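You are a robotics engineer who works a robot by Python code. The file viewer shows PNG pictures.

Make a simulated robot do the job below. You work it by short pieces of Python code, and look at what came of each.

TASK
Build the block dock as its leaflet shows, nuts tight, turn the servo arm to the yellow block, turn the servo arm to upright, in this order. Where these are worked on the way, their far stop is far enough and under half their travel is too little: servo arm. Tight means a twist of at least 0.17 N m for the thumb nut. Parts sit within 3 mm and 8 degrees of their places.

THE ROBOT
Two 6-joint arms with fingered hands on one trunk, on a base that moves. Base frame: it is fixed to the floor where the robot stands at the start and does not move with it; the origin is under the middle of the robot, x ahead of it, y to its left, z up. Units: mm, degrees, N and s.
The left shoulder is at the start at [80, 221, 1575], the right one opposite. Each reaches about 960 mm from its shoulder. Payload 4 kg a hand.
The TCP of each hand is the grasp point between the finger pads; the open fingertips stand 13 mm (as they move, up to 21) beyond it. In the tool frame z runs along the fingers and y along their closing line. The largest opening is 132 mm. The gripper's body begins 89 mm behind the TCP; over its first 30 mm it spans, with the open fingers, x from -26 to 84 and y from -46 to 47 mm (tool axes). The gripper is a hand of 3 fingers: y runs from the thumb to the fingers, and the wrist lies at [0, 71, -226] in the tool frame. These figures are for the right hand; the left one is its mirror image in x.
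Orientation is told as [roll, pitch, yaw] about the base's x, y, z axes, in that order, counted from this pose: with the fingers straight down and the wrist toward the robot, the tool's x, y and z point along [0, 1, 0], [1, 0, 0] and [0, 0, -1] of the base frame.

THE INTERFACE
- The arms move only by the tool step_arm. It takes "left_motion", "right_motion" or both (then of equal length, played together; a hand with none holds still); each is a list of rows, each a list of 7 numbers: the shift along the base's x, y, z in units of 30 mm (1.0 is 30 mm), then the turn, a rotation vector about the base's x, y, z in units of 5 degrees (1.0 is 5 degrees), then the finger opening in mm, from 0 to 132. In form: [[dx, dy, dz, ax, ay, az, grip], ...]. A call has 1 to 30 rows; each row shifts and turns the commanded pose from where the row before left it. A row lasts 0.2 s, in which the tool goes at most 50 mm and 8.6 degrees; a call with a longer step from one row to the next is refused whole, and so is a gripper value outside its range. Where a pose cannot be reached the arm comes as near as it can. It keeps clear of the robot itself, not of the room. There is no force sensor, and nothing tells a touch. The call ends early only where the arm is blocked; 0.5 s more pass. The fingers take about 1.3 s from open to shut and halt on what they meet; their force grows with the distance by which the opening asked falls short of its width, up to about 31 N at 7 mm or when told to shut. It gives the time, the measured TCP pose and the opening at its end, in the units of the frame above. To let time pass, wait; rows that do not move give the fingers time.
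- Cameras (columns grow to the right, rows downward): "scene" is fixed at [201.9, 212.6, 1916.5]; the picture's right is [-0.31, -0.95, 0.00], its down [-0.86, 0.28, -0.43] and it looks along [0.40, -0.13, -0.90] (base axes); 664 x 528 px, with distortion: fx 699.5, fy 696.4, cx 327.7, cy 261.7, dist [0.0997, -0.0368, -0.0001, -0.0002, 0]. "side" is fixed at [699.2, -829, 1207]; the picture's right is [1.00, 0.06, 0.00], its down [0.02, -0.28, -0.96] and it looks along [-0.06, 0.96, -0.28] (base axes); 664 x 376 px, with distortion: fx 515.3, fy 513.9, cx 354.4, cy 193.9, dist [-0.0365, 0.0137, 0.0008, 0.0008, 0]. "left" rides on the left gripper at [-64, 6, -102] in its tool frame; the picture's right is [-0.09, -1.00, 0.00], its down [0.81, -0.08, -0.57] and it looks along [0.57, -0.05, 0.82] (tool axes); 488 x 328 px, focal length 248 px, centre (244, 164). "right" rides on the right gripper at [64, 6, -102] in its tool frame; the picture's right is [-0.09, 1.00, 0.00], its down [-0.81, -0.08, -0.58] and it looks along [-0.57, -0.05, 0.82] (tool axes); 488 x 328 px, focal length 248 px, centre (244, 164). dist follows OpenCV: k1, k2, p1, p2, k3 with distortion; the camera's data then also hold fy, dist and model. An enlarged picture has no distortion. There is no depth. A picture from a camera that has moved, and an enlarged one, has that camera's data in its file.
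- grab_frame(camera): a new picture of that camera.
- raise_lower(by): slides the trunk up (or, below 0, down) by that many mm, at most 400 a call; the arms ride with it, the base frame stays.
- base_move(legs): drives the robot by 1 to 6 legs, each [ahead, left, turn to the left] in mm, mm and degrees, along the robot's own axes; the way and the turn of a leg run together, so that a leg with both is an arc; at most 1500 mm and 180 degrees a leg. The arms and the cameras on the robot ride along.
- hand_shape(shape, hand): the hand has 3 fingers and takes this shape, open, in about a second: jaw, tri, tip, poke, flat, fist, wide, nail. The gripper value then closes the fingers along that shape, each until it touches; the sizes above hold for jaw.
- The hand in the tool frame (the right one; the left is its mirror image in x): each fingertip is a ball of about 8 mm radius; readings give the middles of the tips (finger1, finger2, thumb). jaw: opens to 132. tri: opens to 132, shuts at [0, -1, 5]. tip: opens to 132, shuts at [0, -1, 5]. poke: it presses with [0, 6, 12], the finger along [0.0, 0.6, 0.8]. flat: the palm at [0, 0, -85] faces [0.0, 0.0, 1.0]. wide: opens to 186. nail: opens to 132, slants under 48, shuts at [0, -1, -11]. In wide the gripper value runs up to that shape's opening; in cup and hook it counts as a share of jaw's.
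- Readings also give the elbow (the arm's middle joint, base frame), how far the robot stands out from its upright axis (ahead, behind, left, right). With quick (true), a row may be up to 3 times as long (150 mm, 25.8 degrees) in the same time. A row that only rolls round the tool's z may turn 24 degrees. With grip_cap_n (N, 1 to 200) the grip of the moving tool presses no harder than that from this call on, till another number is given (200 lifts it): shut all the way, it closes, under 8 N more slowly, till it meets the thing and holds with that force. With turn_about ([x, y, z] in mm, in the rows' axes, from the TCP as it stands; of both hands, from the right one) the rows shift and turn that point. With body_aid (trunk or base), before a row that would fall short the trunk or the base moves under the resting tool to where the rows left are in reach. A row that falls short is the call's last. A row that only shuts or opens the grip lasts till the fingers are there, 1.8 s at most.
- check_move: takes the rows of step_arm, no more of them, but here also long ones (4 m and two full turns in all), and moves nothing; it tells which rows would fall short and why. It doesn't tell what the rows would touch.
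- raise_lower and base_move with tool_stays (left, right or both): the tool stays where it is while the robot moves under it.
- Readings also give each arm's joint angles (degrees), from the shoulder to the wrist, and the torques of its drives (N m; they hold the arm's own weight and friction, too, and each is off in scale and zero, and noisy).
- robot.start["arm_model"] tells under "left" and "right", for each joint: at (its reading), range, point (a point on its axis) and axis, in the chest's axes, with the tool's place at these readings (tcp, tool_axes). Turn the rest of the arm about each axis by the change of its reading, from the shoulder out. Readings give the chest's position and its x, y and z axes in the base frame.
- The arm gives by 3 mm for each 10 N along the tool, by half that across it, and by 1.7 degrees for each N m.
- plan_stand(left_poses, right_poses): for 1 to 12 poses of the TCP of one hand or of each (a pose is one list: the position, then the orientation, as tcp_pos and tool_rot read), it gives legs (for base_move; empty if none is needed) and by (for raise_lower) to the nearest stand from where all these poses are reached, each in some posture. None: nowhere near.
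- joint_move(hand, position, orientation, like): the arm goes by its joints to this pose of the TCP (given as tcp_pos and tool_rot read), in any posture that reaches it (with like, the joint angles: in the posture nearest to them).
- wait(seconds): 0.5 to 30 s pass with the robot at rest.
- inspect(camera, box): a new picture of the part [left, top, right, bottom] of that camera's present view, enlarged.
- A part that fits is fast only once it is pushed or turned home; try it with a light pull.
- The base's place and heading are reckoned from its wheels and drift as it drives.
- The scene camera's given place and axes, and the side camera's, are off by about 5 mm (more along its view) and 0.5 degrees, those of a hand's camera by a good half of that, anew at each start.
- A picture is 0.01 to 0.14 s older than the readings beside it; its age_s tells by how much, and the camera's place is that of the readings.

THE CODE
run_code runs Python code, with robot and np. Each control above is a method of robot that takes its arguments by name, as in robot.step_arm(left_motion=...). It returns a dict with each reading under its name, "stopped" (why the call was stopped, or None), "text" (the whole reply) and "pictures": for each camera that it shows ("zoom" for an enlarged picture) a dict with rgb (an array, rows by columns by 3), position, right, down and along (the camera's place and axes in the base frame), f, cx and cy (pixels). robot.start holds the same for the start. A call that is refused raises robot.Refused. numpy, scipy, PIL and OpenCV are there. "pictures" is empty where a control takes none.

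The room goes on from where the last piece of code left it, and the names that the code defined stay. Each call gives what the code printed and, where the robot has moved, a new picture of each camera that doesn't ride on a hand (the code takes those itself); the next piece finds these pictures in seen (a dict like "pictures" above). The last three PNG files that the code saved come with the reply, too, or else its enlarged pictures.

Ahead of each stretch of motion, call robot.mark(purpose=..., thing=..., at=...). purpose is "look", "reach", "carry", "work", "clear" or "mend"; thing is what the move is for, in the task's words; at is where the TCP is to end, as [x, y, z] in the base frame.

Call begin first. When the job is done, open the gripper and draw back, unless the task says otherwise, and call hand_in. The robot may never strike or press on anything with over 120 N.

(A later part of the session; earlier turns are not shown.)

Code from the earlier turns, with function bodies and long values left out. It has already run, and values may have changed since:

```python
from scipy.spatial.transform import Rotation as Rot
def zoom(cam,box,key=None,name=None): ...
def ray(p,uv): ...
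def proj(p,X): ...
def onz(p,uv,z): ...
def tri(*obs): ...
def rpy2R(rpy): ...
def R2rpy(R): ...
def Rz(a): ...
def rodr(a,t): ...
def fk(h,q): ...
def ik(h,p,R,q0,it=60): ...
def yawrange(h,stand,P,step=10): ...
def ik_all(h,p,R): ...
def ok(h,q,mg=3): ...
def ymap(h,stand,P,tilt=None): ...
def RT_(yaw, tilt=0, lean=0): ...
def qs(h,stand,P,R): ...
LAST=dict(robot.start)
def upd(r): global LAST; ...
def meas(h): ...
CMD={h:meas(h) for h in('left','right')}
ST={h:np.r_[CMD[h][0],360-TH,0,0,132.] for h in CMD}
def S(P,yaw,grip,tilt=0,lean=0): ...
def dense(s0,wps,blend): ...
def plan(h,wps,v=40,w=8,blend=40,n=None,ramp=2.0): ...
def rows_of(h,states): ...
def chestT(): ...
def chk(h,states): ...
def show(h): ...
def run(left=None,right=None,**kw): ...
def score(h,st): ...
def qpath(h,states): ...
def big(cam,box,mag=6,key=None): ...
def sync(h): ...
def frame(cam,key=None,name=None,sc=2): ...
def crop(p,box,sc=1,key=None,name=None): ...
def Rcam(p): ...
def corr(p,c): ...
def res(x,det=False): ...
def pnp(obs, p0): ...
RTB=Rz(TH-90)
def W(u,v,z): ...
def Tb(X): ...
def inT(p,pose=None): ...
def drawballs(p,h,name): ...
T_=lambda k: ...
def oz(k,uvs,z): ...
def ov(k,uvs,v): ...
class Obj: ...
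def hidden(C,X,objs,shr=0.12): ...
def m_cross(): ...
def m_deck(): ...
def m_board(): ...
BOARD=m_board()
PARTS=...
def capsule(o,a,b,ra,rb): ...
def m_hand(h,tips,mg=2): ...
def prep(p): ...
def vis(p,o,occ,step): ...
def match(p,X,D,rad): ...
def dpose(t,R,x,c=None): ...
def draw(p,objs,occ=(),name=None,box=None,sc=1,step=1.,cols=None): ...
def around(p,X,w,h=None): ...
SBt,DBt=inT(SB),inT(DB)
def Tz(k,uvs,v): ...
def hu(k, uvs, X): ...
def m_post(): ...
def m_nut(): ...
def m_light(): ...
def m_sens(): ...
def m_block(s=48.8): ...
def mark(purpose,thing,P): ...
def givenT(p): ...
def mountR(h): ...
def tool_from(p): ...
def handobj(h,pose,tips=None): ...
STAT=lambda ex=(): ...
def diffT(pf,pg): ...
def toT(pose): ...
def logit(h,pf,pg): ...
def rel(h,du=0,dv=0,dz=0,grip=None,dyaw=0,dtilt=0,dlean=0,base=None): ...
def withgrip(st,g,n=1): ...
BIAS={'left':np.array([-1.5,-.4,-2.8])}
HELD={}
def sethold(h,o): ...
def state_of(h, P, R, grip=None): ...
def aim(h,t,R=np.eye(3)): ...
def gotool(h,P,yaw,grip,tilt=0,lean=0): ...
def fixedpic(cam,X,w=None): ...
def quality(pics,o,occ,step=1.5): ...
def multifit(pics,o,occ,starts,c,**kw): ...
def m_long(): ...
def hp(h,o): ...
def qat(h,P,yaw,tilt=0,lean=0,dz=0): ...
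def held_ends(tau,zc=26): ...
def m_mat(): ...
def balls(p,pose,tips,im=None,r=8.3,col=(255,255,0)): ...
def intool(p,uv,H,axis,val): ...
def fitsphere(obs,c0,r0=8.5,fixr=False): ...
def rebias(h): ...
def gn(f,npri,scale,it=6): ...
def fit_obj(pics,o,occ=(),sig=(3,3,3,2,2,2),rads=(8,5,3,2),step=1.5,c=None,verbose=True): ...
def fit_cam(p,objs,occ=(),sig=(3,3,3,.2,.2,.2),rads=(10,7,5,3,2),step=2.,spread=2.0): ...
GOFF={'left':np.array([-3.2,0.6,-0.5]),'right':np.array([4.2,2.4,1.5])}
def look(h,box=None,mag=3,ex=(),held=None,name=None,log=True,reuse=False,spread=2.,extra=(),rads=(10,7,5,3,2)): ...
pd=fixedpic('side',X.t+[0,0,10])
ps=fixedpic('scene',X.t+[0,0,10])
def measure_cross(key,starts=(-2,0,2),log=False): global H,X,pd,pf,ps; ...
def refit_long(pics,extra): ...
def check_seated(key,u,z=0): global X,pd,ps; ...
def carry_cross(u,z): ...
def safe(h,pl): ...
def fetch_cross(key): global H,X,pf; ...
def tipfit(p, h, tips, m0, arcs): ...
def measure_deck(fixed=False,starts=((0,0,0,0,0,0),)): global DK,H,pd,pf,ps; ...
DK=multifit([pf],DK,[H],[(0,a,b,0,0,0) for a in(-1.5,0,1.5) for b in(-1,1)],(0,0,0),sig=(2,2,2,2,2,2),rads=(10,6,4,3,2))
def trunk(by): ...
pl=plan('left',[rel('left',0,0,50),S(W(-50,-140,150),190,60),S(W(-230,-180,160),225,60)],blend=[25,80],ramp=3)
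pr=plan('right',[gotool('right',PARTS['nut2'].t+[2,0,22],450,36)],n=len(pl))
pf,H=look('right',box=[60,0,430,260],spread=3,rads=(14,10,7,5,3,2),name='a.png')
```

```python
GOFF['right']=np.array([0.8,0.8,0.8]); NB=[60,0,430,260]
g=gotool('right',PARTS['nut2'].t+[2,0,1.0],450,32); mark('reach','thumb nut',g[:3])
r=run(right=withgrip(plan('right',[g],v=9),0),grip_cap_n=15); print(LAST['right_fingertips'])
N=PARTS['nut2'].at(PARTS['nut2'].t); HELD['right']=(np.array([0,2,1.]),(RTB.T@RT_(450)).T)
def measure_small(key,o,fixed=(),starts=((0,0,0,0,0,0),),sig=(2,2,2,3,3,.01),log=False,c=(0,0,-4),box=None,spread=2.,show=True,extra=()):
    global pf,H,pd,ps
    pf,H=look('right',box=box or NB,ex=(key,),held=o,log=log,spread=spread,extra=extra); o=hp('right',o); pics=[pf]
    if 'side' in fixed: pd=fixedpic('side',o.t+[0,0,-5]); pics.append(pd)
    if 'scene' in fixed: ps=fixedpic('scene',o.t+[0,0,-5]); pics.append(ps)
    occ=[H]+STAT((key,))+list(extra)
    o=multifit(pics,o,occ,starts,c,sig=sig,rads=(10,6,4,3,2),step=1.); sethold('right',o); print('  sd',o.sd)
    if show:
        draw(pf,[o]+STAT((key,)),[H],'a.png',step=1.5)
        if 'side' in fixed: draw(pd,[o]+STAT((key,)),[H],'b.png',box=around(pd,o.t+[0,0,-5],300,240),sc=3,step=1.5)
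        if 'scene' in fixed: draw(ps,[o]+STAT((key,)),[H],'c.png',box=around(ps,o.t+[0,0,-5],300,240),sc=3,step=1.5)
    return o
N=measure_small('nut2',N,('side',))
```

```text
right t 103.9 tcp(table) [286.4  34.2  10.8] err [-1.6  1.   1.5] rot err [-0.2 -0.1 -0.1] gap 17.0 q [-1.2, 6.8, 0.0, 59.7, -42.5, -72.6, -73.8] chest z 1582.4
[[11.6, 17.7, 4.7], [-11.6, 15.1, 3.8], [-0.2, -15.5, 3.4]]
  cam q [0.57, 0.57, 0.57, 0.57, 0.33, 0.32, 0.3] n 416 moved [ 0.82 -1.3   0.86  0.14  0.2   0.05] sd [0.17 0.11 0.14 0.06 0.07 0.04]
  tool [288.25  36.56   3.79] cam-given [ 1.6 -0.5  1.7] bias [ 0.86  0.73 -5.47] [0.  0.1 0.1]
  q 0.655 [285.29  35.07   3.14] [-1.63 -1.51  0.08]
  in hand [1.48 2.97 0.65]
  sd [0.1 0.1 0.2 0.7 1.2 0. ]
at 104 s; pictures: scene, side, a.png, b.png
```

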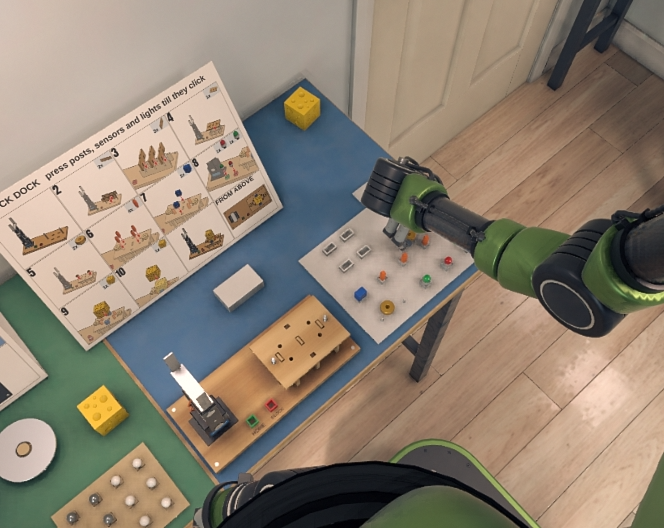

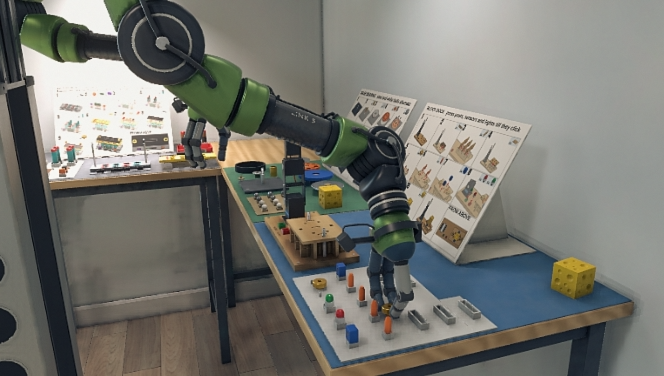

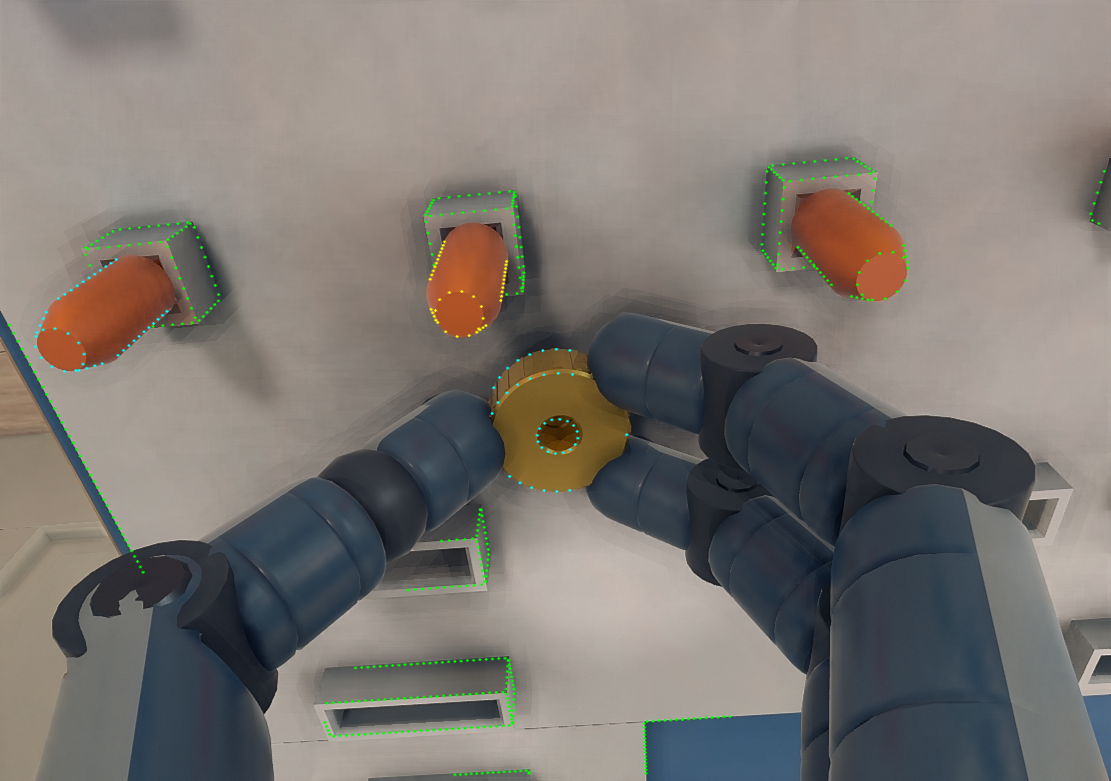

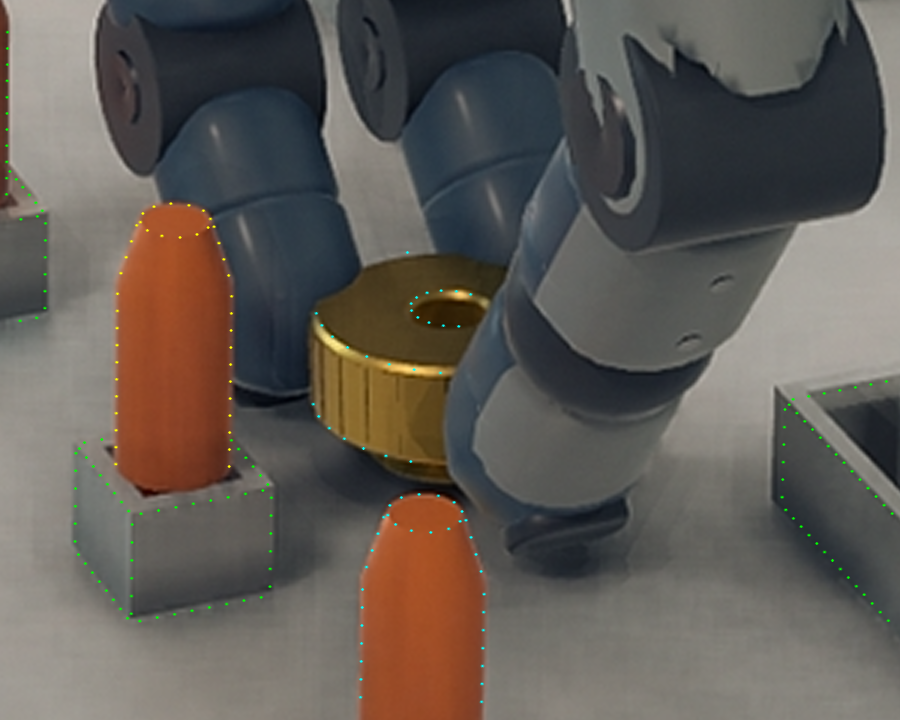

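```python
def nutpose(P,yaw,grip=None,held=None):
    R=RTB.T@RT_(yaw); t=HELD['right'][0] if held is None else np.array(held,float)
    return S(W(*(np.array(P,float)-R@t-BIAS['right'])),yaw,ST['right'][6] if grip is None else grip)
BIAS['right']=np.array([1.3,0,-5.2]); hov=nutpose((54,0,75),505)
pl=plan('right',[rel('right',0,0,45),rel('right',60,8,22,base=hov,dyaw=-14),rel('right',0,0,14,base=hov),hov],v=32,w=7,blend=[25,40,10],ramp=3); chk('right',pl)
print(np.array([Tb(s[:3]) for s in pl]).T.round())
mark('carry','thumb nut',nutpose((54,0,70),505)[:3]); r=run(right=safe('right',pl)); print(LAST['right_fingertips'])
GOFF['right']=np.array([1.,-1,1.]); N=measure_small('nut2',N,('side',),spread=3)
```

```text
right 13 rows; qmin [ -36.   -4.    0.   60.  -42.  -79. -101.] qmax [ -1.   7.   0.  88. -39. -70. -75.] maxstep 7.0
[[287. 287. 280. 253. 225. 197. 169. 141. 113.  85.  62.  53.  53.]
 [ 36.  36.  35.  31.  27.  23.  19.  15.  11.   8.   4.   3.   3.]
 [ 14.  29.  52.  64.  72.  79.  87.  95.  99.  99.  96.  86.  81.]]
right t 107.1 tcp(table) [51.8  2.1 81.6] err [-1.1  1.4  0.8] rot err [-0.1  0.1 -0.2] gap 16.6 q [-36.1, -2.0, 0.0, 83.0, -39.9, -70.8, -99.3] chest z 1582.5
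[[11.6, 17.7, 4.7], [-12.2, 13.7, 4.4], [-0.2, -15.5, 3.4]]
  cam q [0.78, 0.78, 0.78, 0.78, 0.78, 0.47, 0.37] n 565 moved [ 1.38  0.99 -0.24 -0.11  0.04 -0.06] sd [0.17 0.2  0.14 0.06 0.05 0.03]
  tool [54.43  3.32 76.63] cam-given [ 2.4 -0.   0.8] bias [ 1.24  0.04 -4.22] [-0.4  0.1 -0.1]
  q 0.653 [53.51  0.13 75.01] [-2.08 -4.46 54.99]
  in hand [1.08 3.12 1.63]
  sd [0.1 0.1 0.2 1.1 0.9 0. ]
at 107 s; pictures: scene, side, a.png, b.png
```

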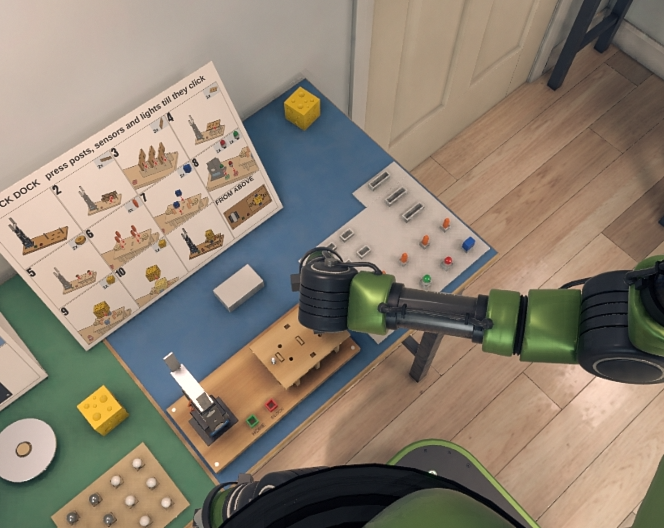

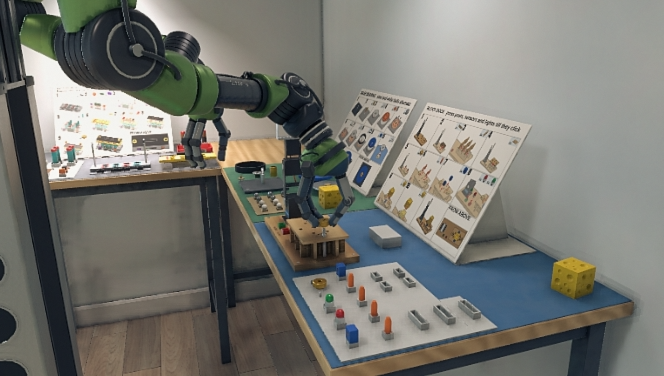

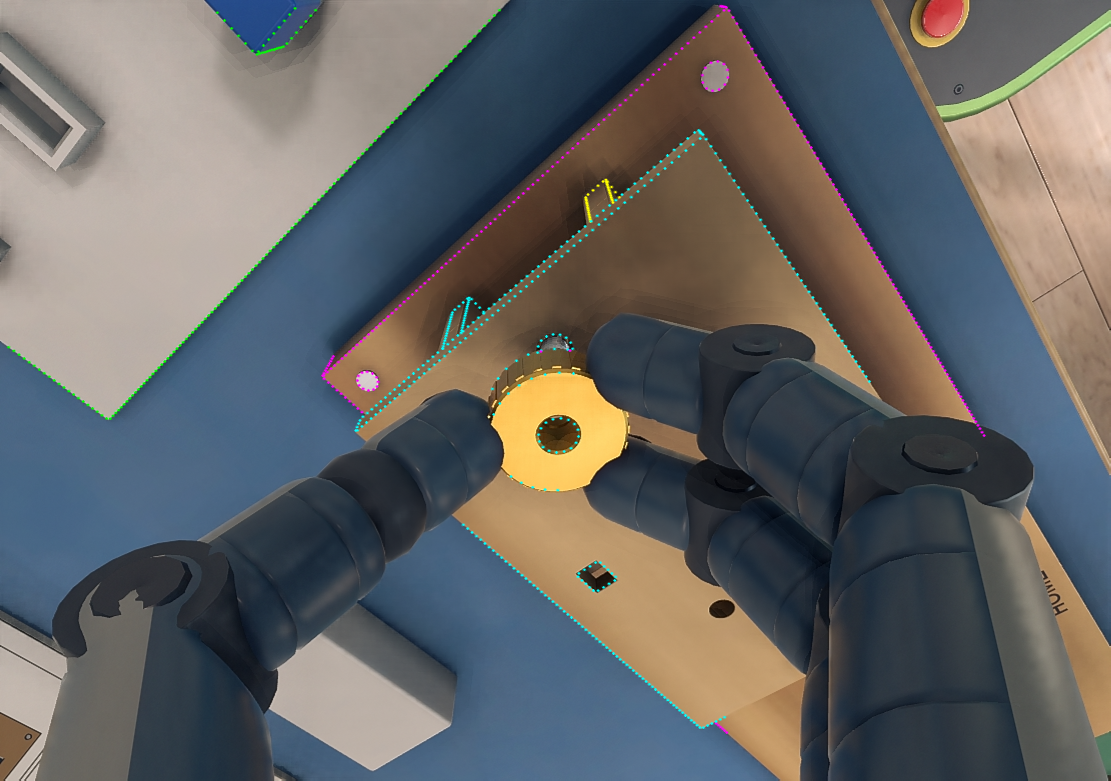

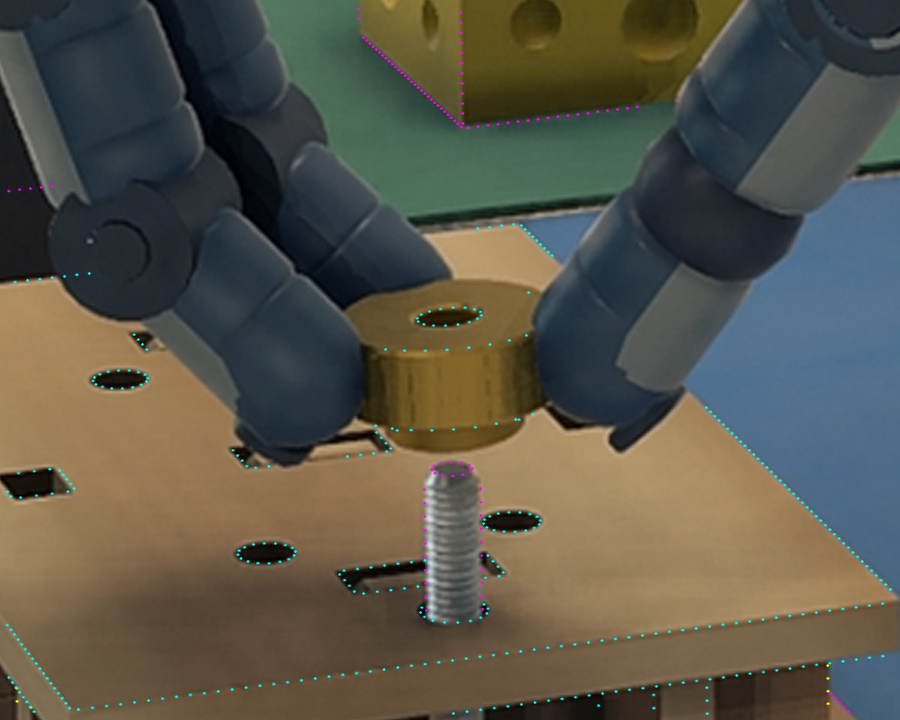

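```python
def m_nut(): return Obj().cone(0,0,-8.7,-0.7,12,12).cone(0,0,-0.7,0,12,11.3,False).circ(0,0,-0.25,11.7,32).circ(0,0,-8.9,11.9,32).circ(0,0,0,3.5).cone(0,0,-13,-9,7.4,7.4).circ(0,0,-13,7.3,24)
for k in('nut1','nut2'): PARTS[k]=m_nut().at(PARTS[k].t)
q=PARTS['nut1'].at(PARTS['nut1'].t); fit_obj([SBt,DBt],q,[],sig=(1,1,1,3,3,.01),rads=(3,2),step=1)
H0=handobj('right',(H.t,H.R)); H0.sol=m_hand('right',LAST['right_fingertips'],mg=0).sol
N=m_nut().at(N.t); N=multifit([pf,pd],N,[H0],[(0,0,b,a,c,0) for a in(-2,2) for c in(-2,2) for b in(-.5,.5)],(0,0,-4),sig=(2,2,2,3,3,.01),rads=(5,3,2),step=0.7); print(N.sd, 'axis',N.R[:,2]*57.3); sethold('right',N)
draw(pd,[N,BOARD],[H0],'b.png',box=around(pd,N.t+[0,0,-10],130,130),sc=7,step=1.5); draw(pf,[N,BOARD],[H0],'a.png',box=around(pf,N.t,220,220),sc=4,step=1.)
```

```text
fit: t [159.26 -41.49   2.26] rot [ 0.55 -0.78 -0.  ] n [124, 131] med 0.5 sd [0.1  0.09 0.09 0.73 0.63 0.02]
  q 0.696 [54.13 -0.3  75.62] [3.82 0.1  0.08]
  q 0.686 [53.66 -0.04 75.42] [ 2.64 -2.28 -0.06]
  q 0.686 [53.66 -0.04 75.42] [ 2.63 -2.28 -0.06]
[0.1 0.1 0.1 0.7 0.6 0. ] axis [ 0.1 -3.8 57.2]
  in hand [1.83 3.13 1.03]
at 107 s; pictures: b.png, a.png
```

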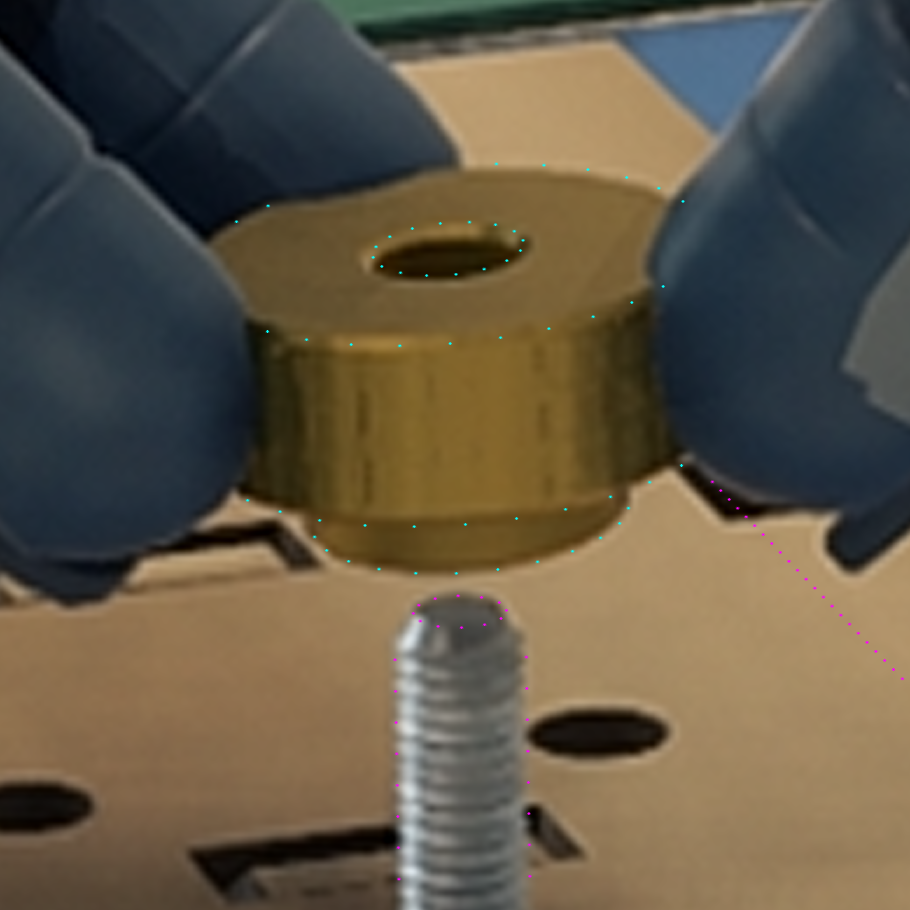

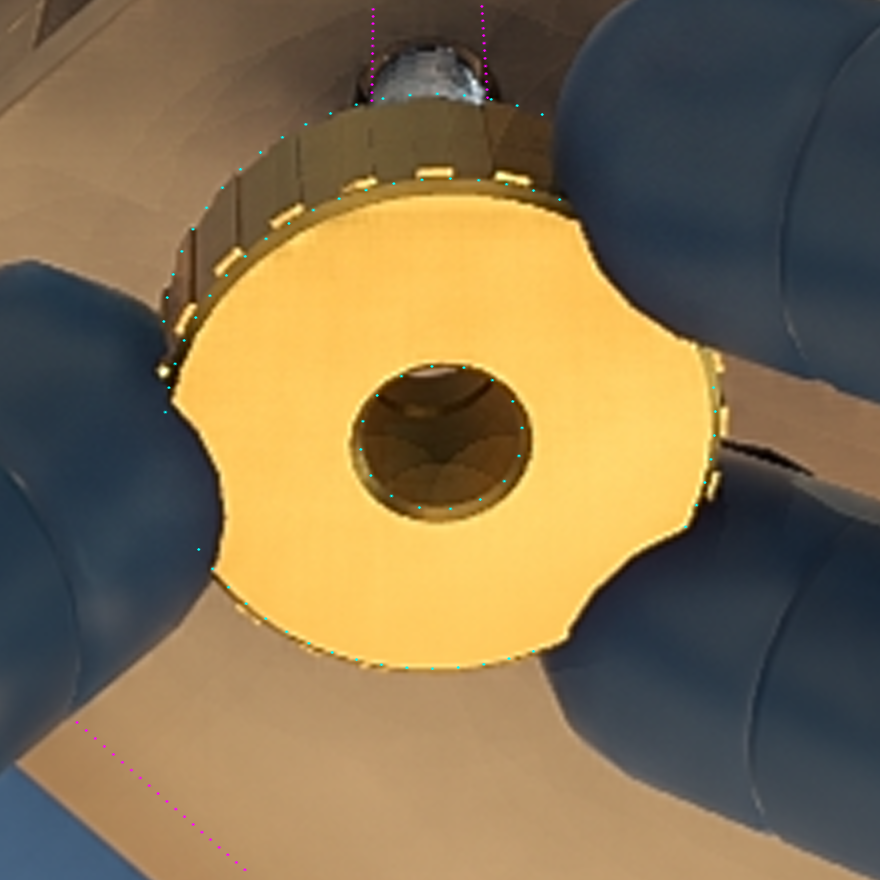

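```python
N=N.at((53.9,-0.15,75.5),Rot.from_euler('xy',[3.1,-0.8],degrees=True).as_matrix()); sethold('right',N)
STUD={'R':np.array([54.05,-0.1]),'L':np.array([-54.0,-0.1])}
r=run(right=plan('right',[aim('right',(*STUD['R'],72.5)),aim('right',(*STUD['R'],67.))],v=2.5,w=2,blend=0.7)); print(LAST['right_joint torques'])
NS=[(0,0,b,a,c,0) for a,c in((0,0),(2,2),(-2,-2)) for b in(-1.5,0,1.5,3)]
GOFF['right']=np.array([2.,0,1.]); N=measure_small('nut2',N,('side',),starts=NS,sig=(2,2,2,2,2,.01))
```

```text
in hand [1.56 3.14 1.15]
right t 108.7 tcp(table) [52.  -0.1 70.9] err [-3.5  1.3 -1.3] rot err [-0.1  0.  -0.1] gap 17.0 q [-34.5, -0.5, 0.0, 80.3, -37.1, -70.2, -101.3] chest z 1582.5
[1.77, 14.22, -0.86, 7.62, -0.23, 0.3, -0.03]
  cam q [0.77, 0.77, 0.77, 0.77, 0.77, 0.77, 0.47] n 550 moved [ 0.89 -0.59  1.17 -0.12  0.13  0.03] sd [0.15 0.2  0.13 0.06 0.05 0.03]
  tool [54.35  3.07 66.77] cam-given [ 2.9 -0.6  2.2] bias [ 1.   -0.32 -5.38] [-0.3  0.2 -0.1]
  q 0.670 [53.63 -0.21 65.72] [-0.05 -1.51  0.08]
  q 0.663 [53.63 -0.18 65.72] [-0.4  -1.49  0.03]
  q 0.660 [53.62 -0.23 65.76] [-0.23 -1.17  0.07]
  in hand [1.27 3.03 1.25]
  sd [0.1 0.1 0.2 1.1 0.8 0. ]
at 109 s; pictures: scene, side, a.png, b.png
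```

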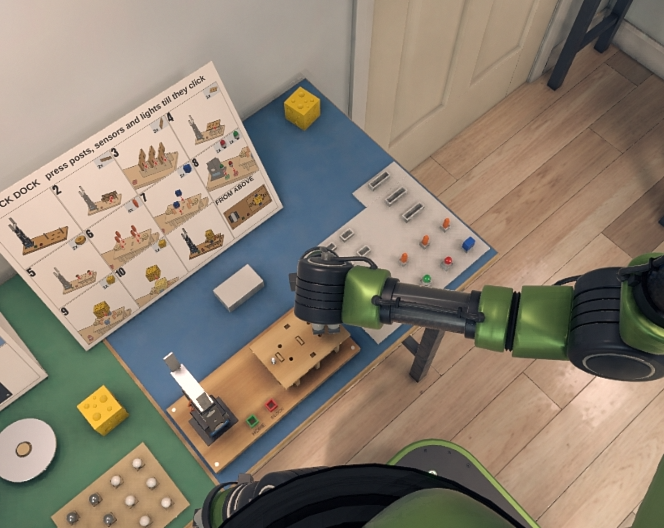

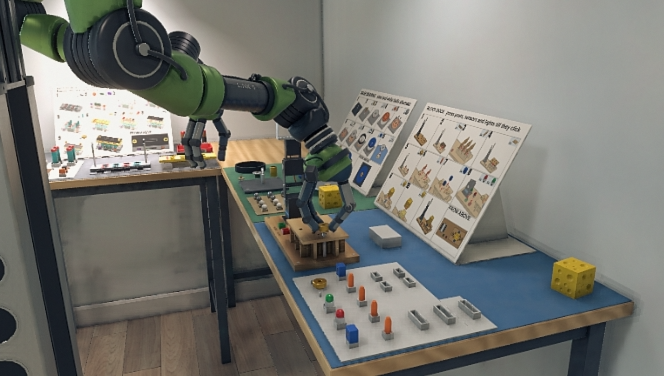

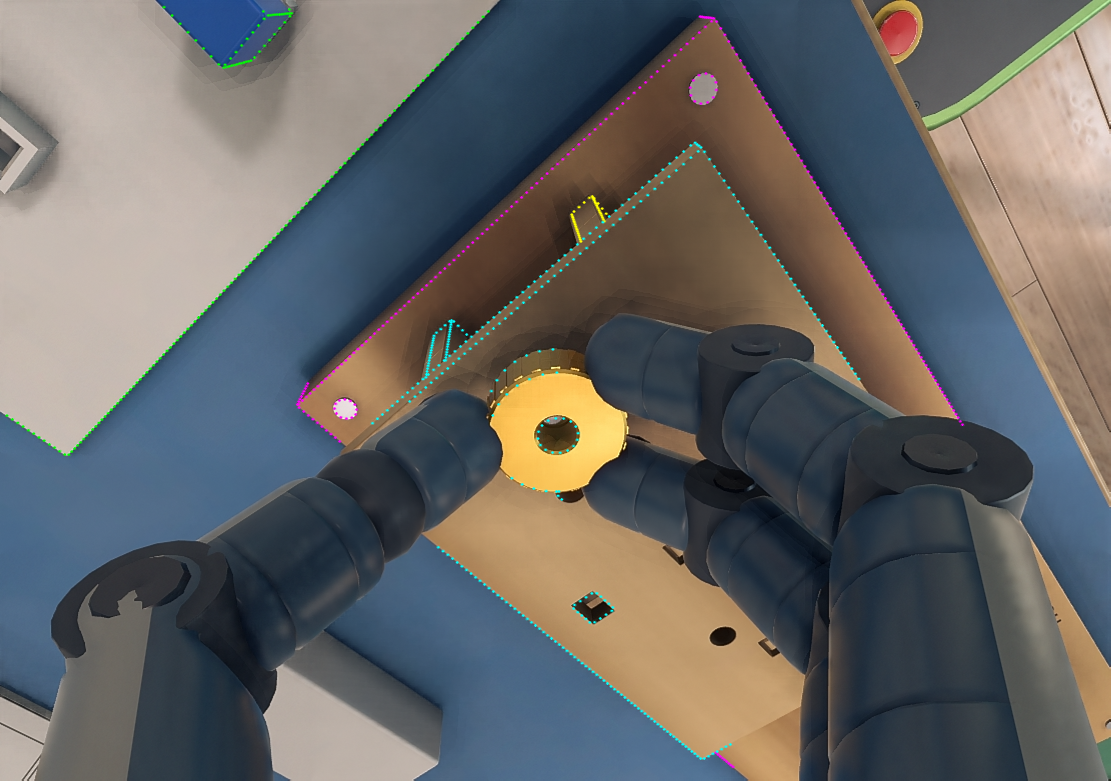

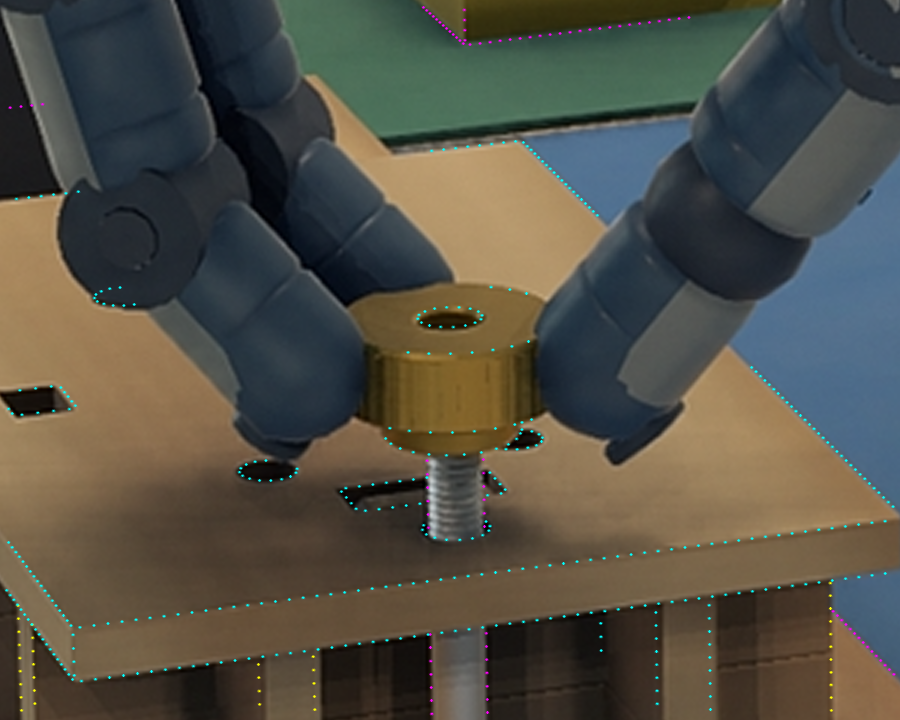

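```python
r=run(right=plan('right',[rel('right',0.3,0.1,-4.0)],v=2.5)); print(LAST['right_joint torques'])
N=measure_small('nut2',N,('side',),starts=NS,sig=(1,1,2,1,1,.01))
```

```text
right t 109.9 tcp(table) [52.4  1.2 67.2] err [-2.3  1.2 -1. ] rot err [-0.1 -0.1 -0.1] gap 17.0 q [-34.5, -0.3, 0.0, 79.4, -37.2, -69.6, -100.9] chest z 1582.5
[0.9, 14.73, -1.24, 8.9, -0.17, 0.28, 0.03]
  cam q [0.77, 0.77, 0.77, 0.77, 0.77, 0.77, 0.47] n 543 moved [ 1.47  0.37 -0.14 -0.04  0.2  -0.02] sd [0.15 0.2  0.12 0.06 0.05 0.03]
  tool [54.92  3.2  62.85] cam-given [3.5 0.4 0.9] bias [ 1.27 -0.29 -5.3 ] [-0.3  0.1 -0. ]
  q 0.678 [54.26  0.02 61.75] [ 0.25 -1.4   0.05]
  q 0.678 [54.26  0.01 61.76] [ 0.25 -1.39  0.05]
  q 0.675 [54.24  0.09 61.69] [-0.19 -1.75  0.09]
  in hand [1.26 2.92 1.29]
  sd [0.1 0.1 0.2 1.  0.8 0. ]
at 110 s; pictures: scene, side, a.png, b.png
```

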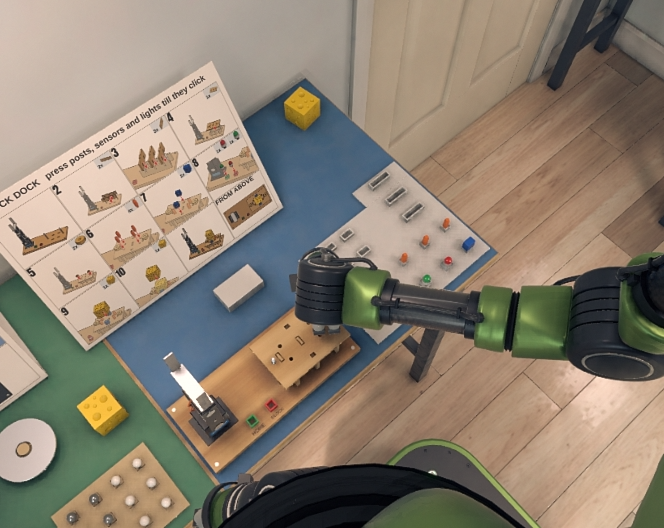

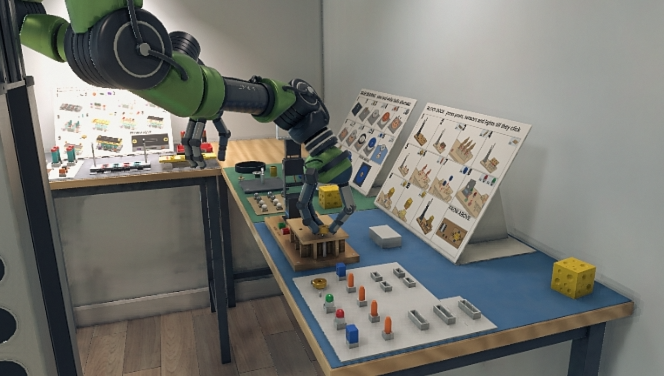

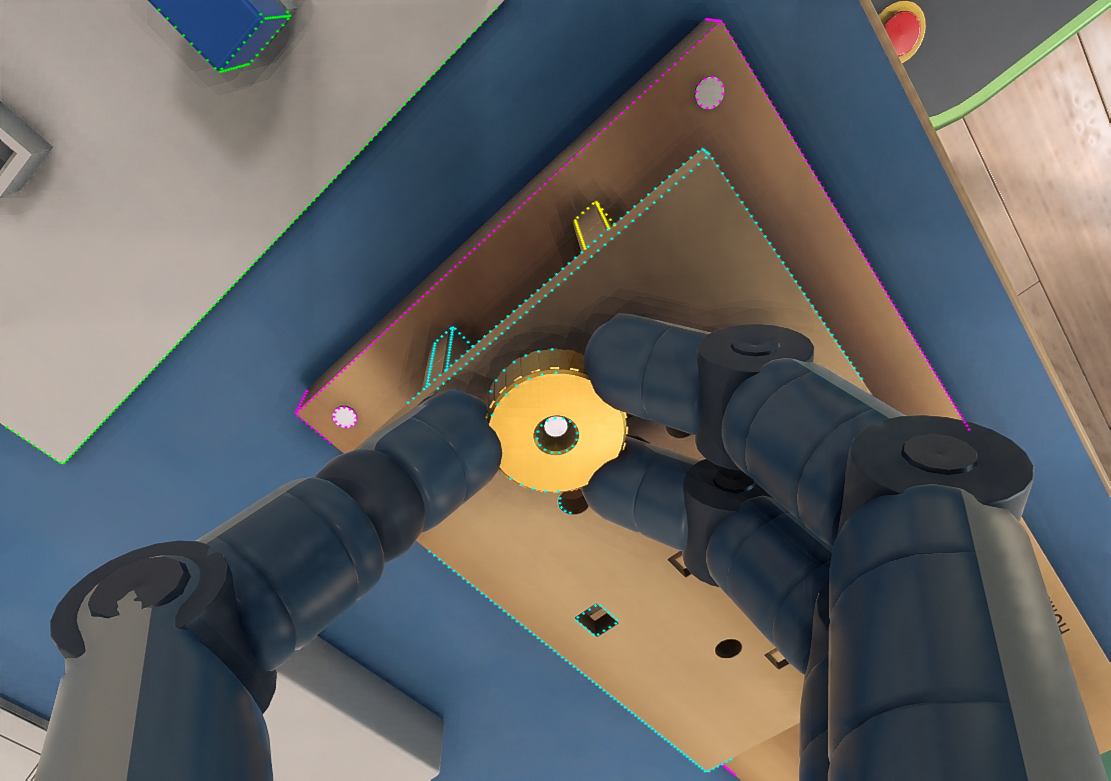

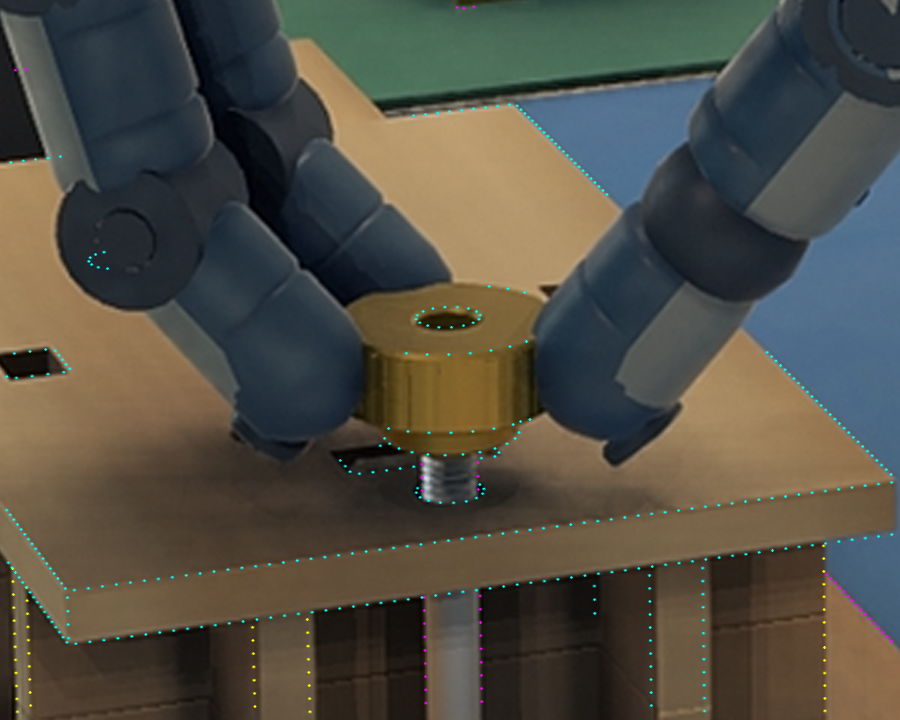

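```python
r=run(right=plan('right',[rel('right',0,0,-5.0)],v=2.5)); print(LAST['right_joint torques'])
NS=[(0,0,b,0,0,0) for b in(-1,0,1.5,3)]
N=measure_small('nut2',N,('side',),starts=NS,sig=(1,1,2,1,1,.01))
```

```text
right t 110.9 tcp(table) [52.8  0.8 66.2] err [-2.6  0.9  3. ] rot err [ 0.  -0.1 -0.1] gap 17.0 q [-34.5, -0.1, 0.0, 78.7, -37.4, -69.1, -100.5] chest z 1581.7
[1.37, 13.37, -0.33, 6.48, -0.13, 0.4, 0.18]
  cam q [0.75, 0.75, 0.75, 0.75, 0.75, 0.75, 0.47] n 527 moved [ 0.37 -0.35 -0.21 -0.11  0.13 -0.1 ] sd [0.15 0.2  0.12 0.07 0.05 0.03]
  tool [54.74  3.3  59.75] cam-given [ 2.4 -0.3  0.8] bias [ 1.09 -0.18 -3.4 ] [-0.2  0.2 -0.1]
  q 0.665 [54.08  0.06 59.12] [ 0.24 -1.38  0.06]
  q 0.664 [54.08  0.08 59.12] [ 0.17 -1.38  0.05]
  q 0.662 [54.08  0.08 59.13] [ 0.16 -1.36  0.05]
  in hand [1.31 2.99 0.82]
  sd [0.1 0.1 0.2 1.  0.8 0. ]
at 111 s; pictures: scene, side, a.png, b.png
```

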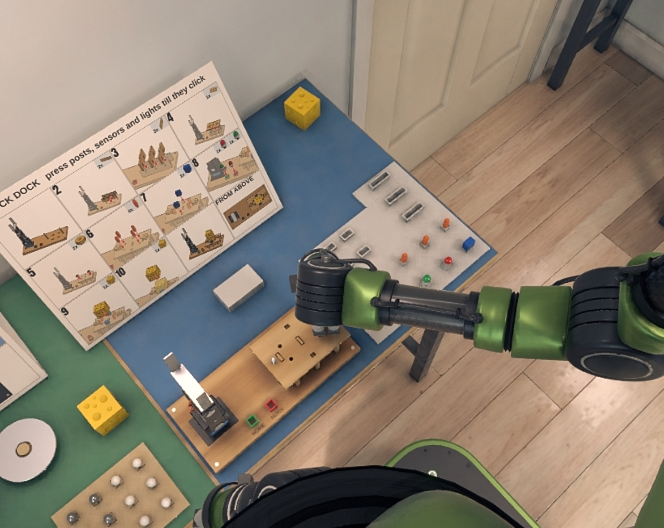

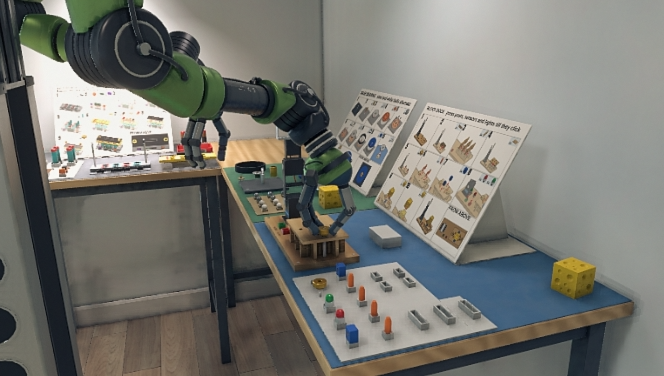

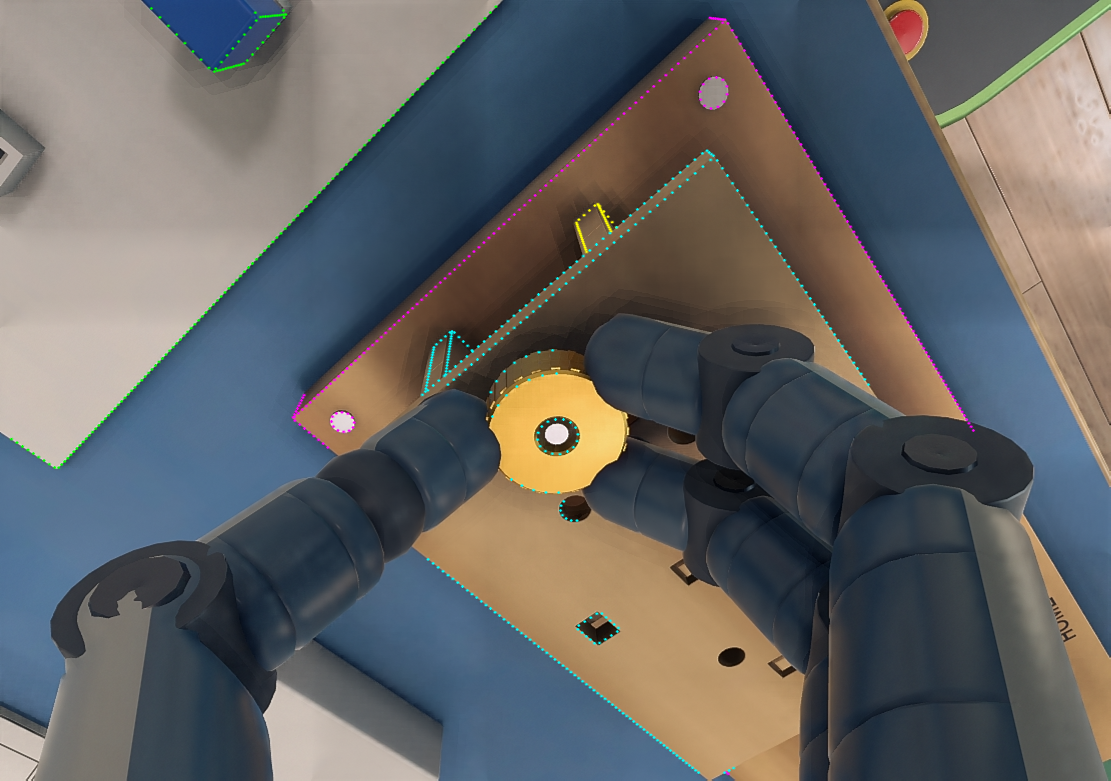

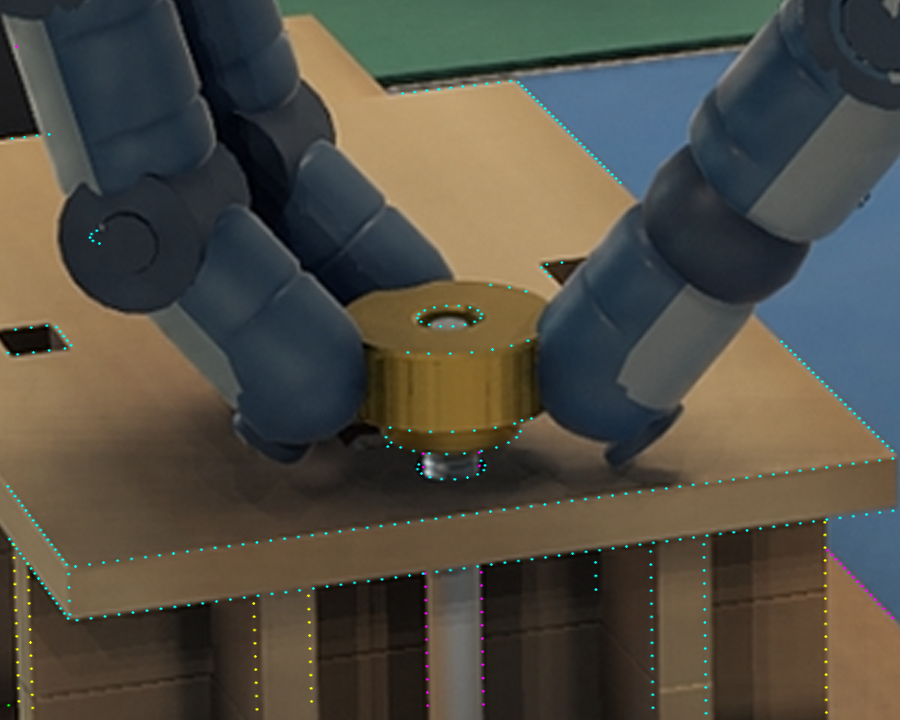

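```python
def stroke(axis_uv,dyaw,dz=0,w=8.5,ramp=1.0,grip=None,n=None,s0=None):
    s0=(ST['right'] if s0 is None else s0).copy(); c=W(axis_uv[0]-AXB[0],axis_uv[1]-AXB[1],0)
    T=abs(dyaw)/w; N_=n or int(np.ceil(T+ramp)); k=np.arange(N_)+0.5; vel=np.minimum(1,np.minimum(k,N_-k)/ramp); t=np.cumsum(vel)/vel.sum(); out=[]
    for f in t:
        s=s0.copy(); d=s0[:3]-c; d[2]=0; s[:3]=s0[:3]-d+Rz(dyaw*f)@d+[0,0,dz*f]; s[3]+=dyaw*f
        if grip is not None: s[6]=grip
        out.append(s)
    return np.array(out)
AXB=np.array([1.15,-0.3])
pl=stroke(STUD['R'],-245); chk('right',pl)
mark('work','thumb nut',pl[-1][:3]); r=run(right=safe('right',pl)); print(LAST['right_joint torques'],LAST['right_fingertips'])
GOFF['right']=np.array([4.5,2.6,1.2]); N=measure_small('nut2',N,('side',),starts=NS,sig=(1,1,2,1,1,.01))
```

```text
right 30 rows; qmin [ -34.   -2.    0.   61.  -38. -112.  -97.] qmax [-18.  13.   0.  80.  38. -63. 106.] maxstep 8.0
right t 117.6 tcp(table) [48.  -3.5 63.1] err [-3.   1.6 -0.1] rot err [-0.1  0.  -0.1] gap 16.4 q [-19.5, -2.6, 0.0, 81.3, 35.6, -62.9, 106.6] chest z 1581.8
[1.21, 12.97, -0.43, 8.25, 0.68, 0.23, 0.03] [[12.1, 15.8, 4.8], [-11.7, 13.5, 3.6], [0.3, -15.3, 4.7]]
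  cam q [0.69, 0.69, 0.69, 0.69, 0.69, 0.69, 0.39] n 662 moved [-0.92  1.68  0.09 -0.21 -0.24  0.06] sd [0.14 0.13 0.09 0.05 0.04 0.02]
  tool [51.08 -1.04 58.49] cam-given [3.6 4.3 1.3] bias [ 1.48 -0.54 -4.66] [-0.3 -0.3  0. ]
  q 0.750 [53.96  0.45 58.49] [  1.44   1.42 115.14]
  q 0.749 [53.95  0.46 58.5 ] [  1.43   1.42 115.14]
  q 0.674 [53.92 -0.46 56.47] [  1.71   0.82 115.1 ]
  in hand [1.97 2.57 0.18]
  sd [0.1 0.2 0.2 0.8 1.2 0. ]
at 118 s; pictures: scene, side, a.png, b.png
```

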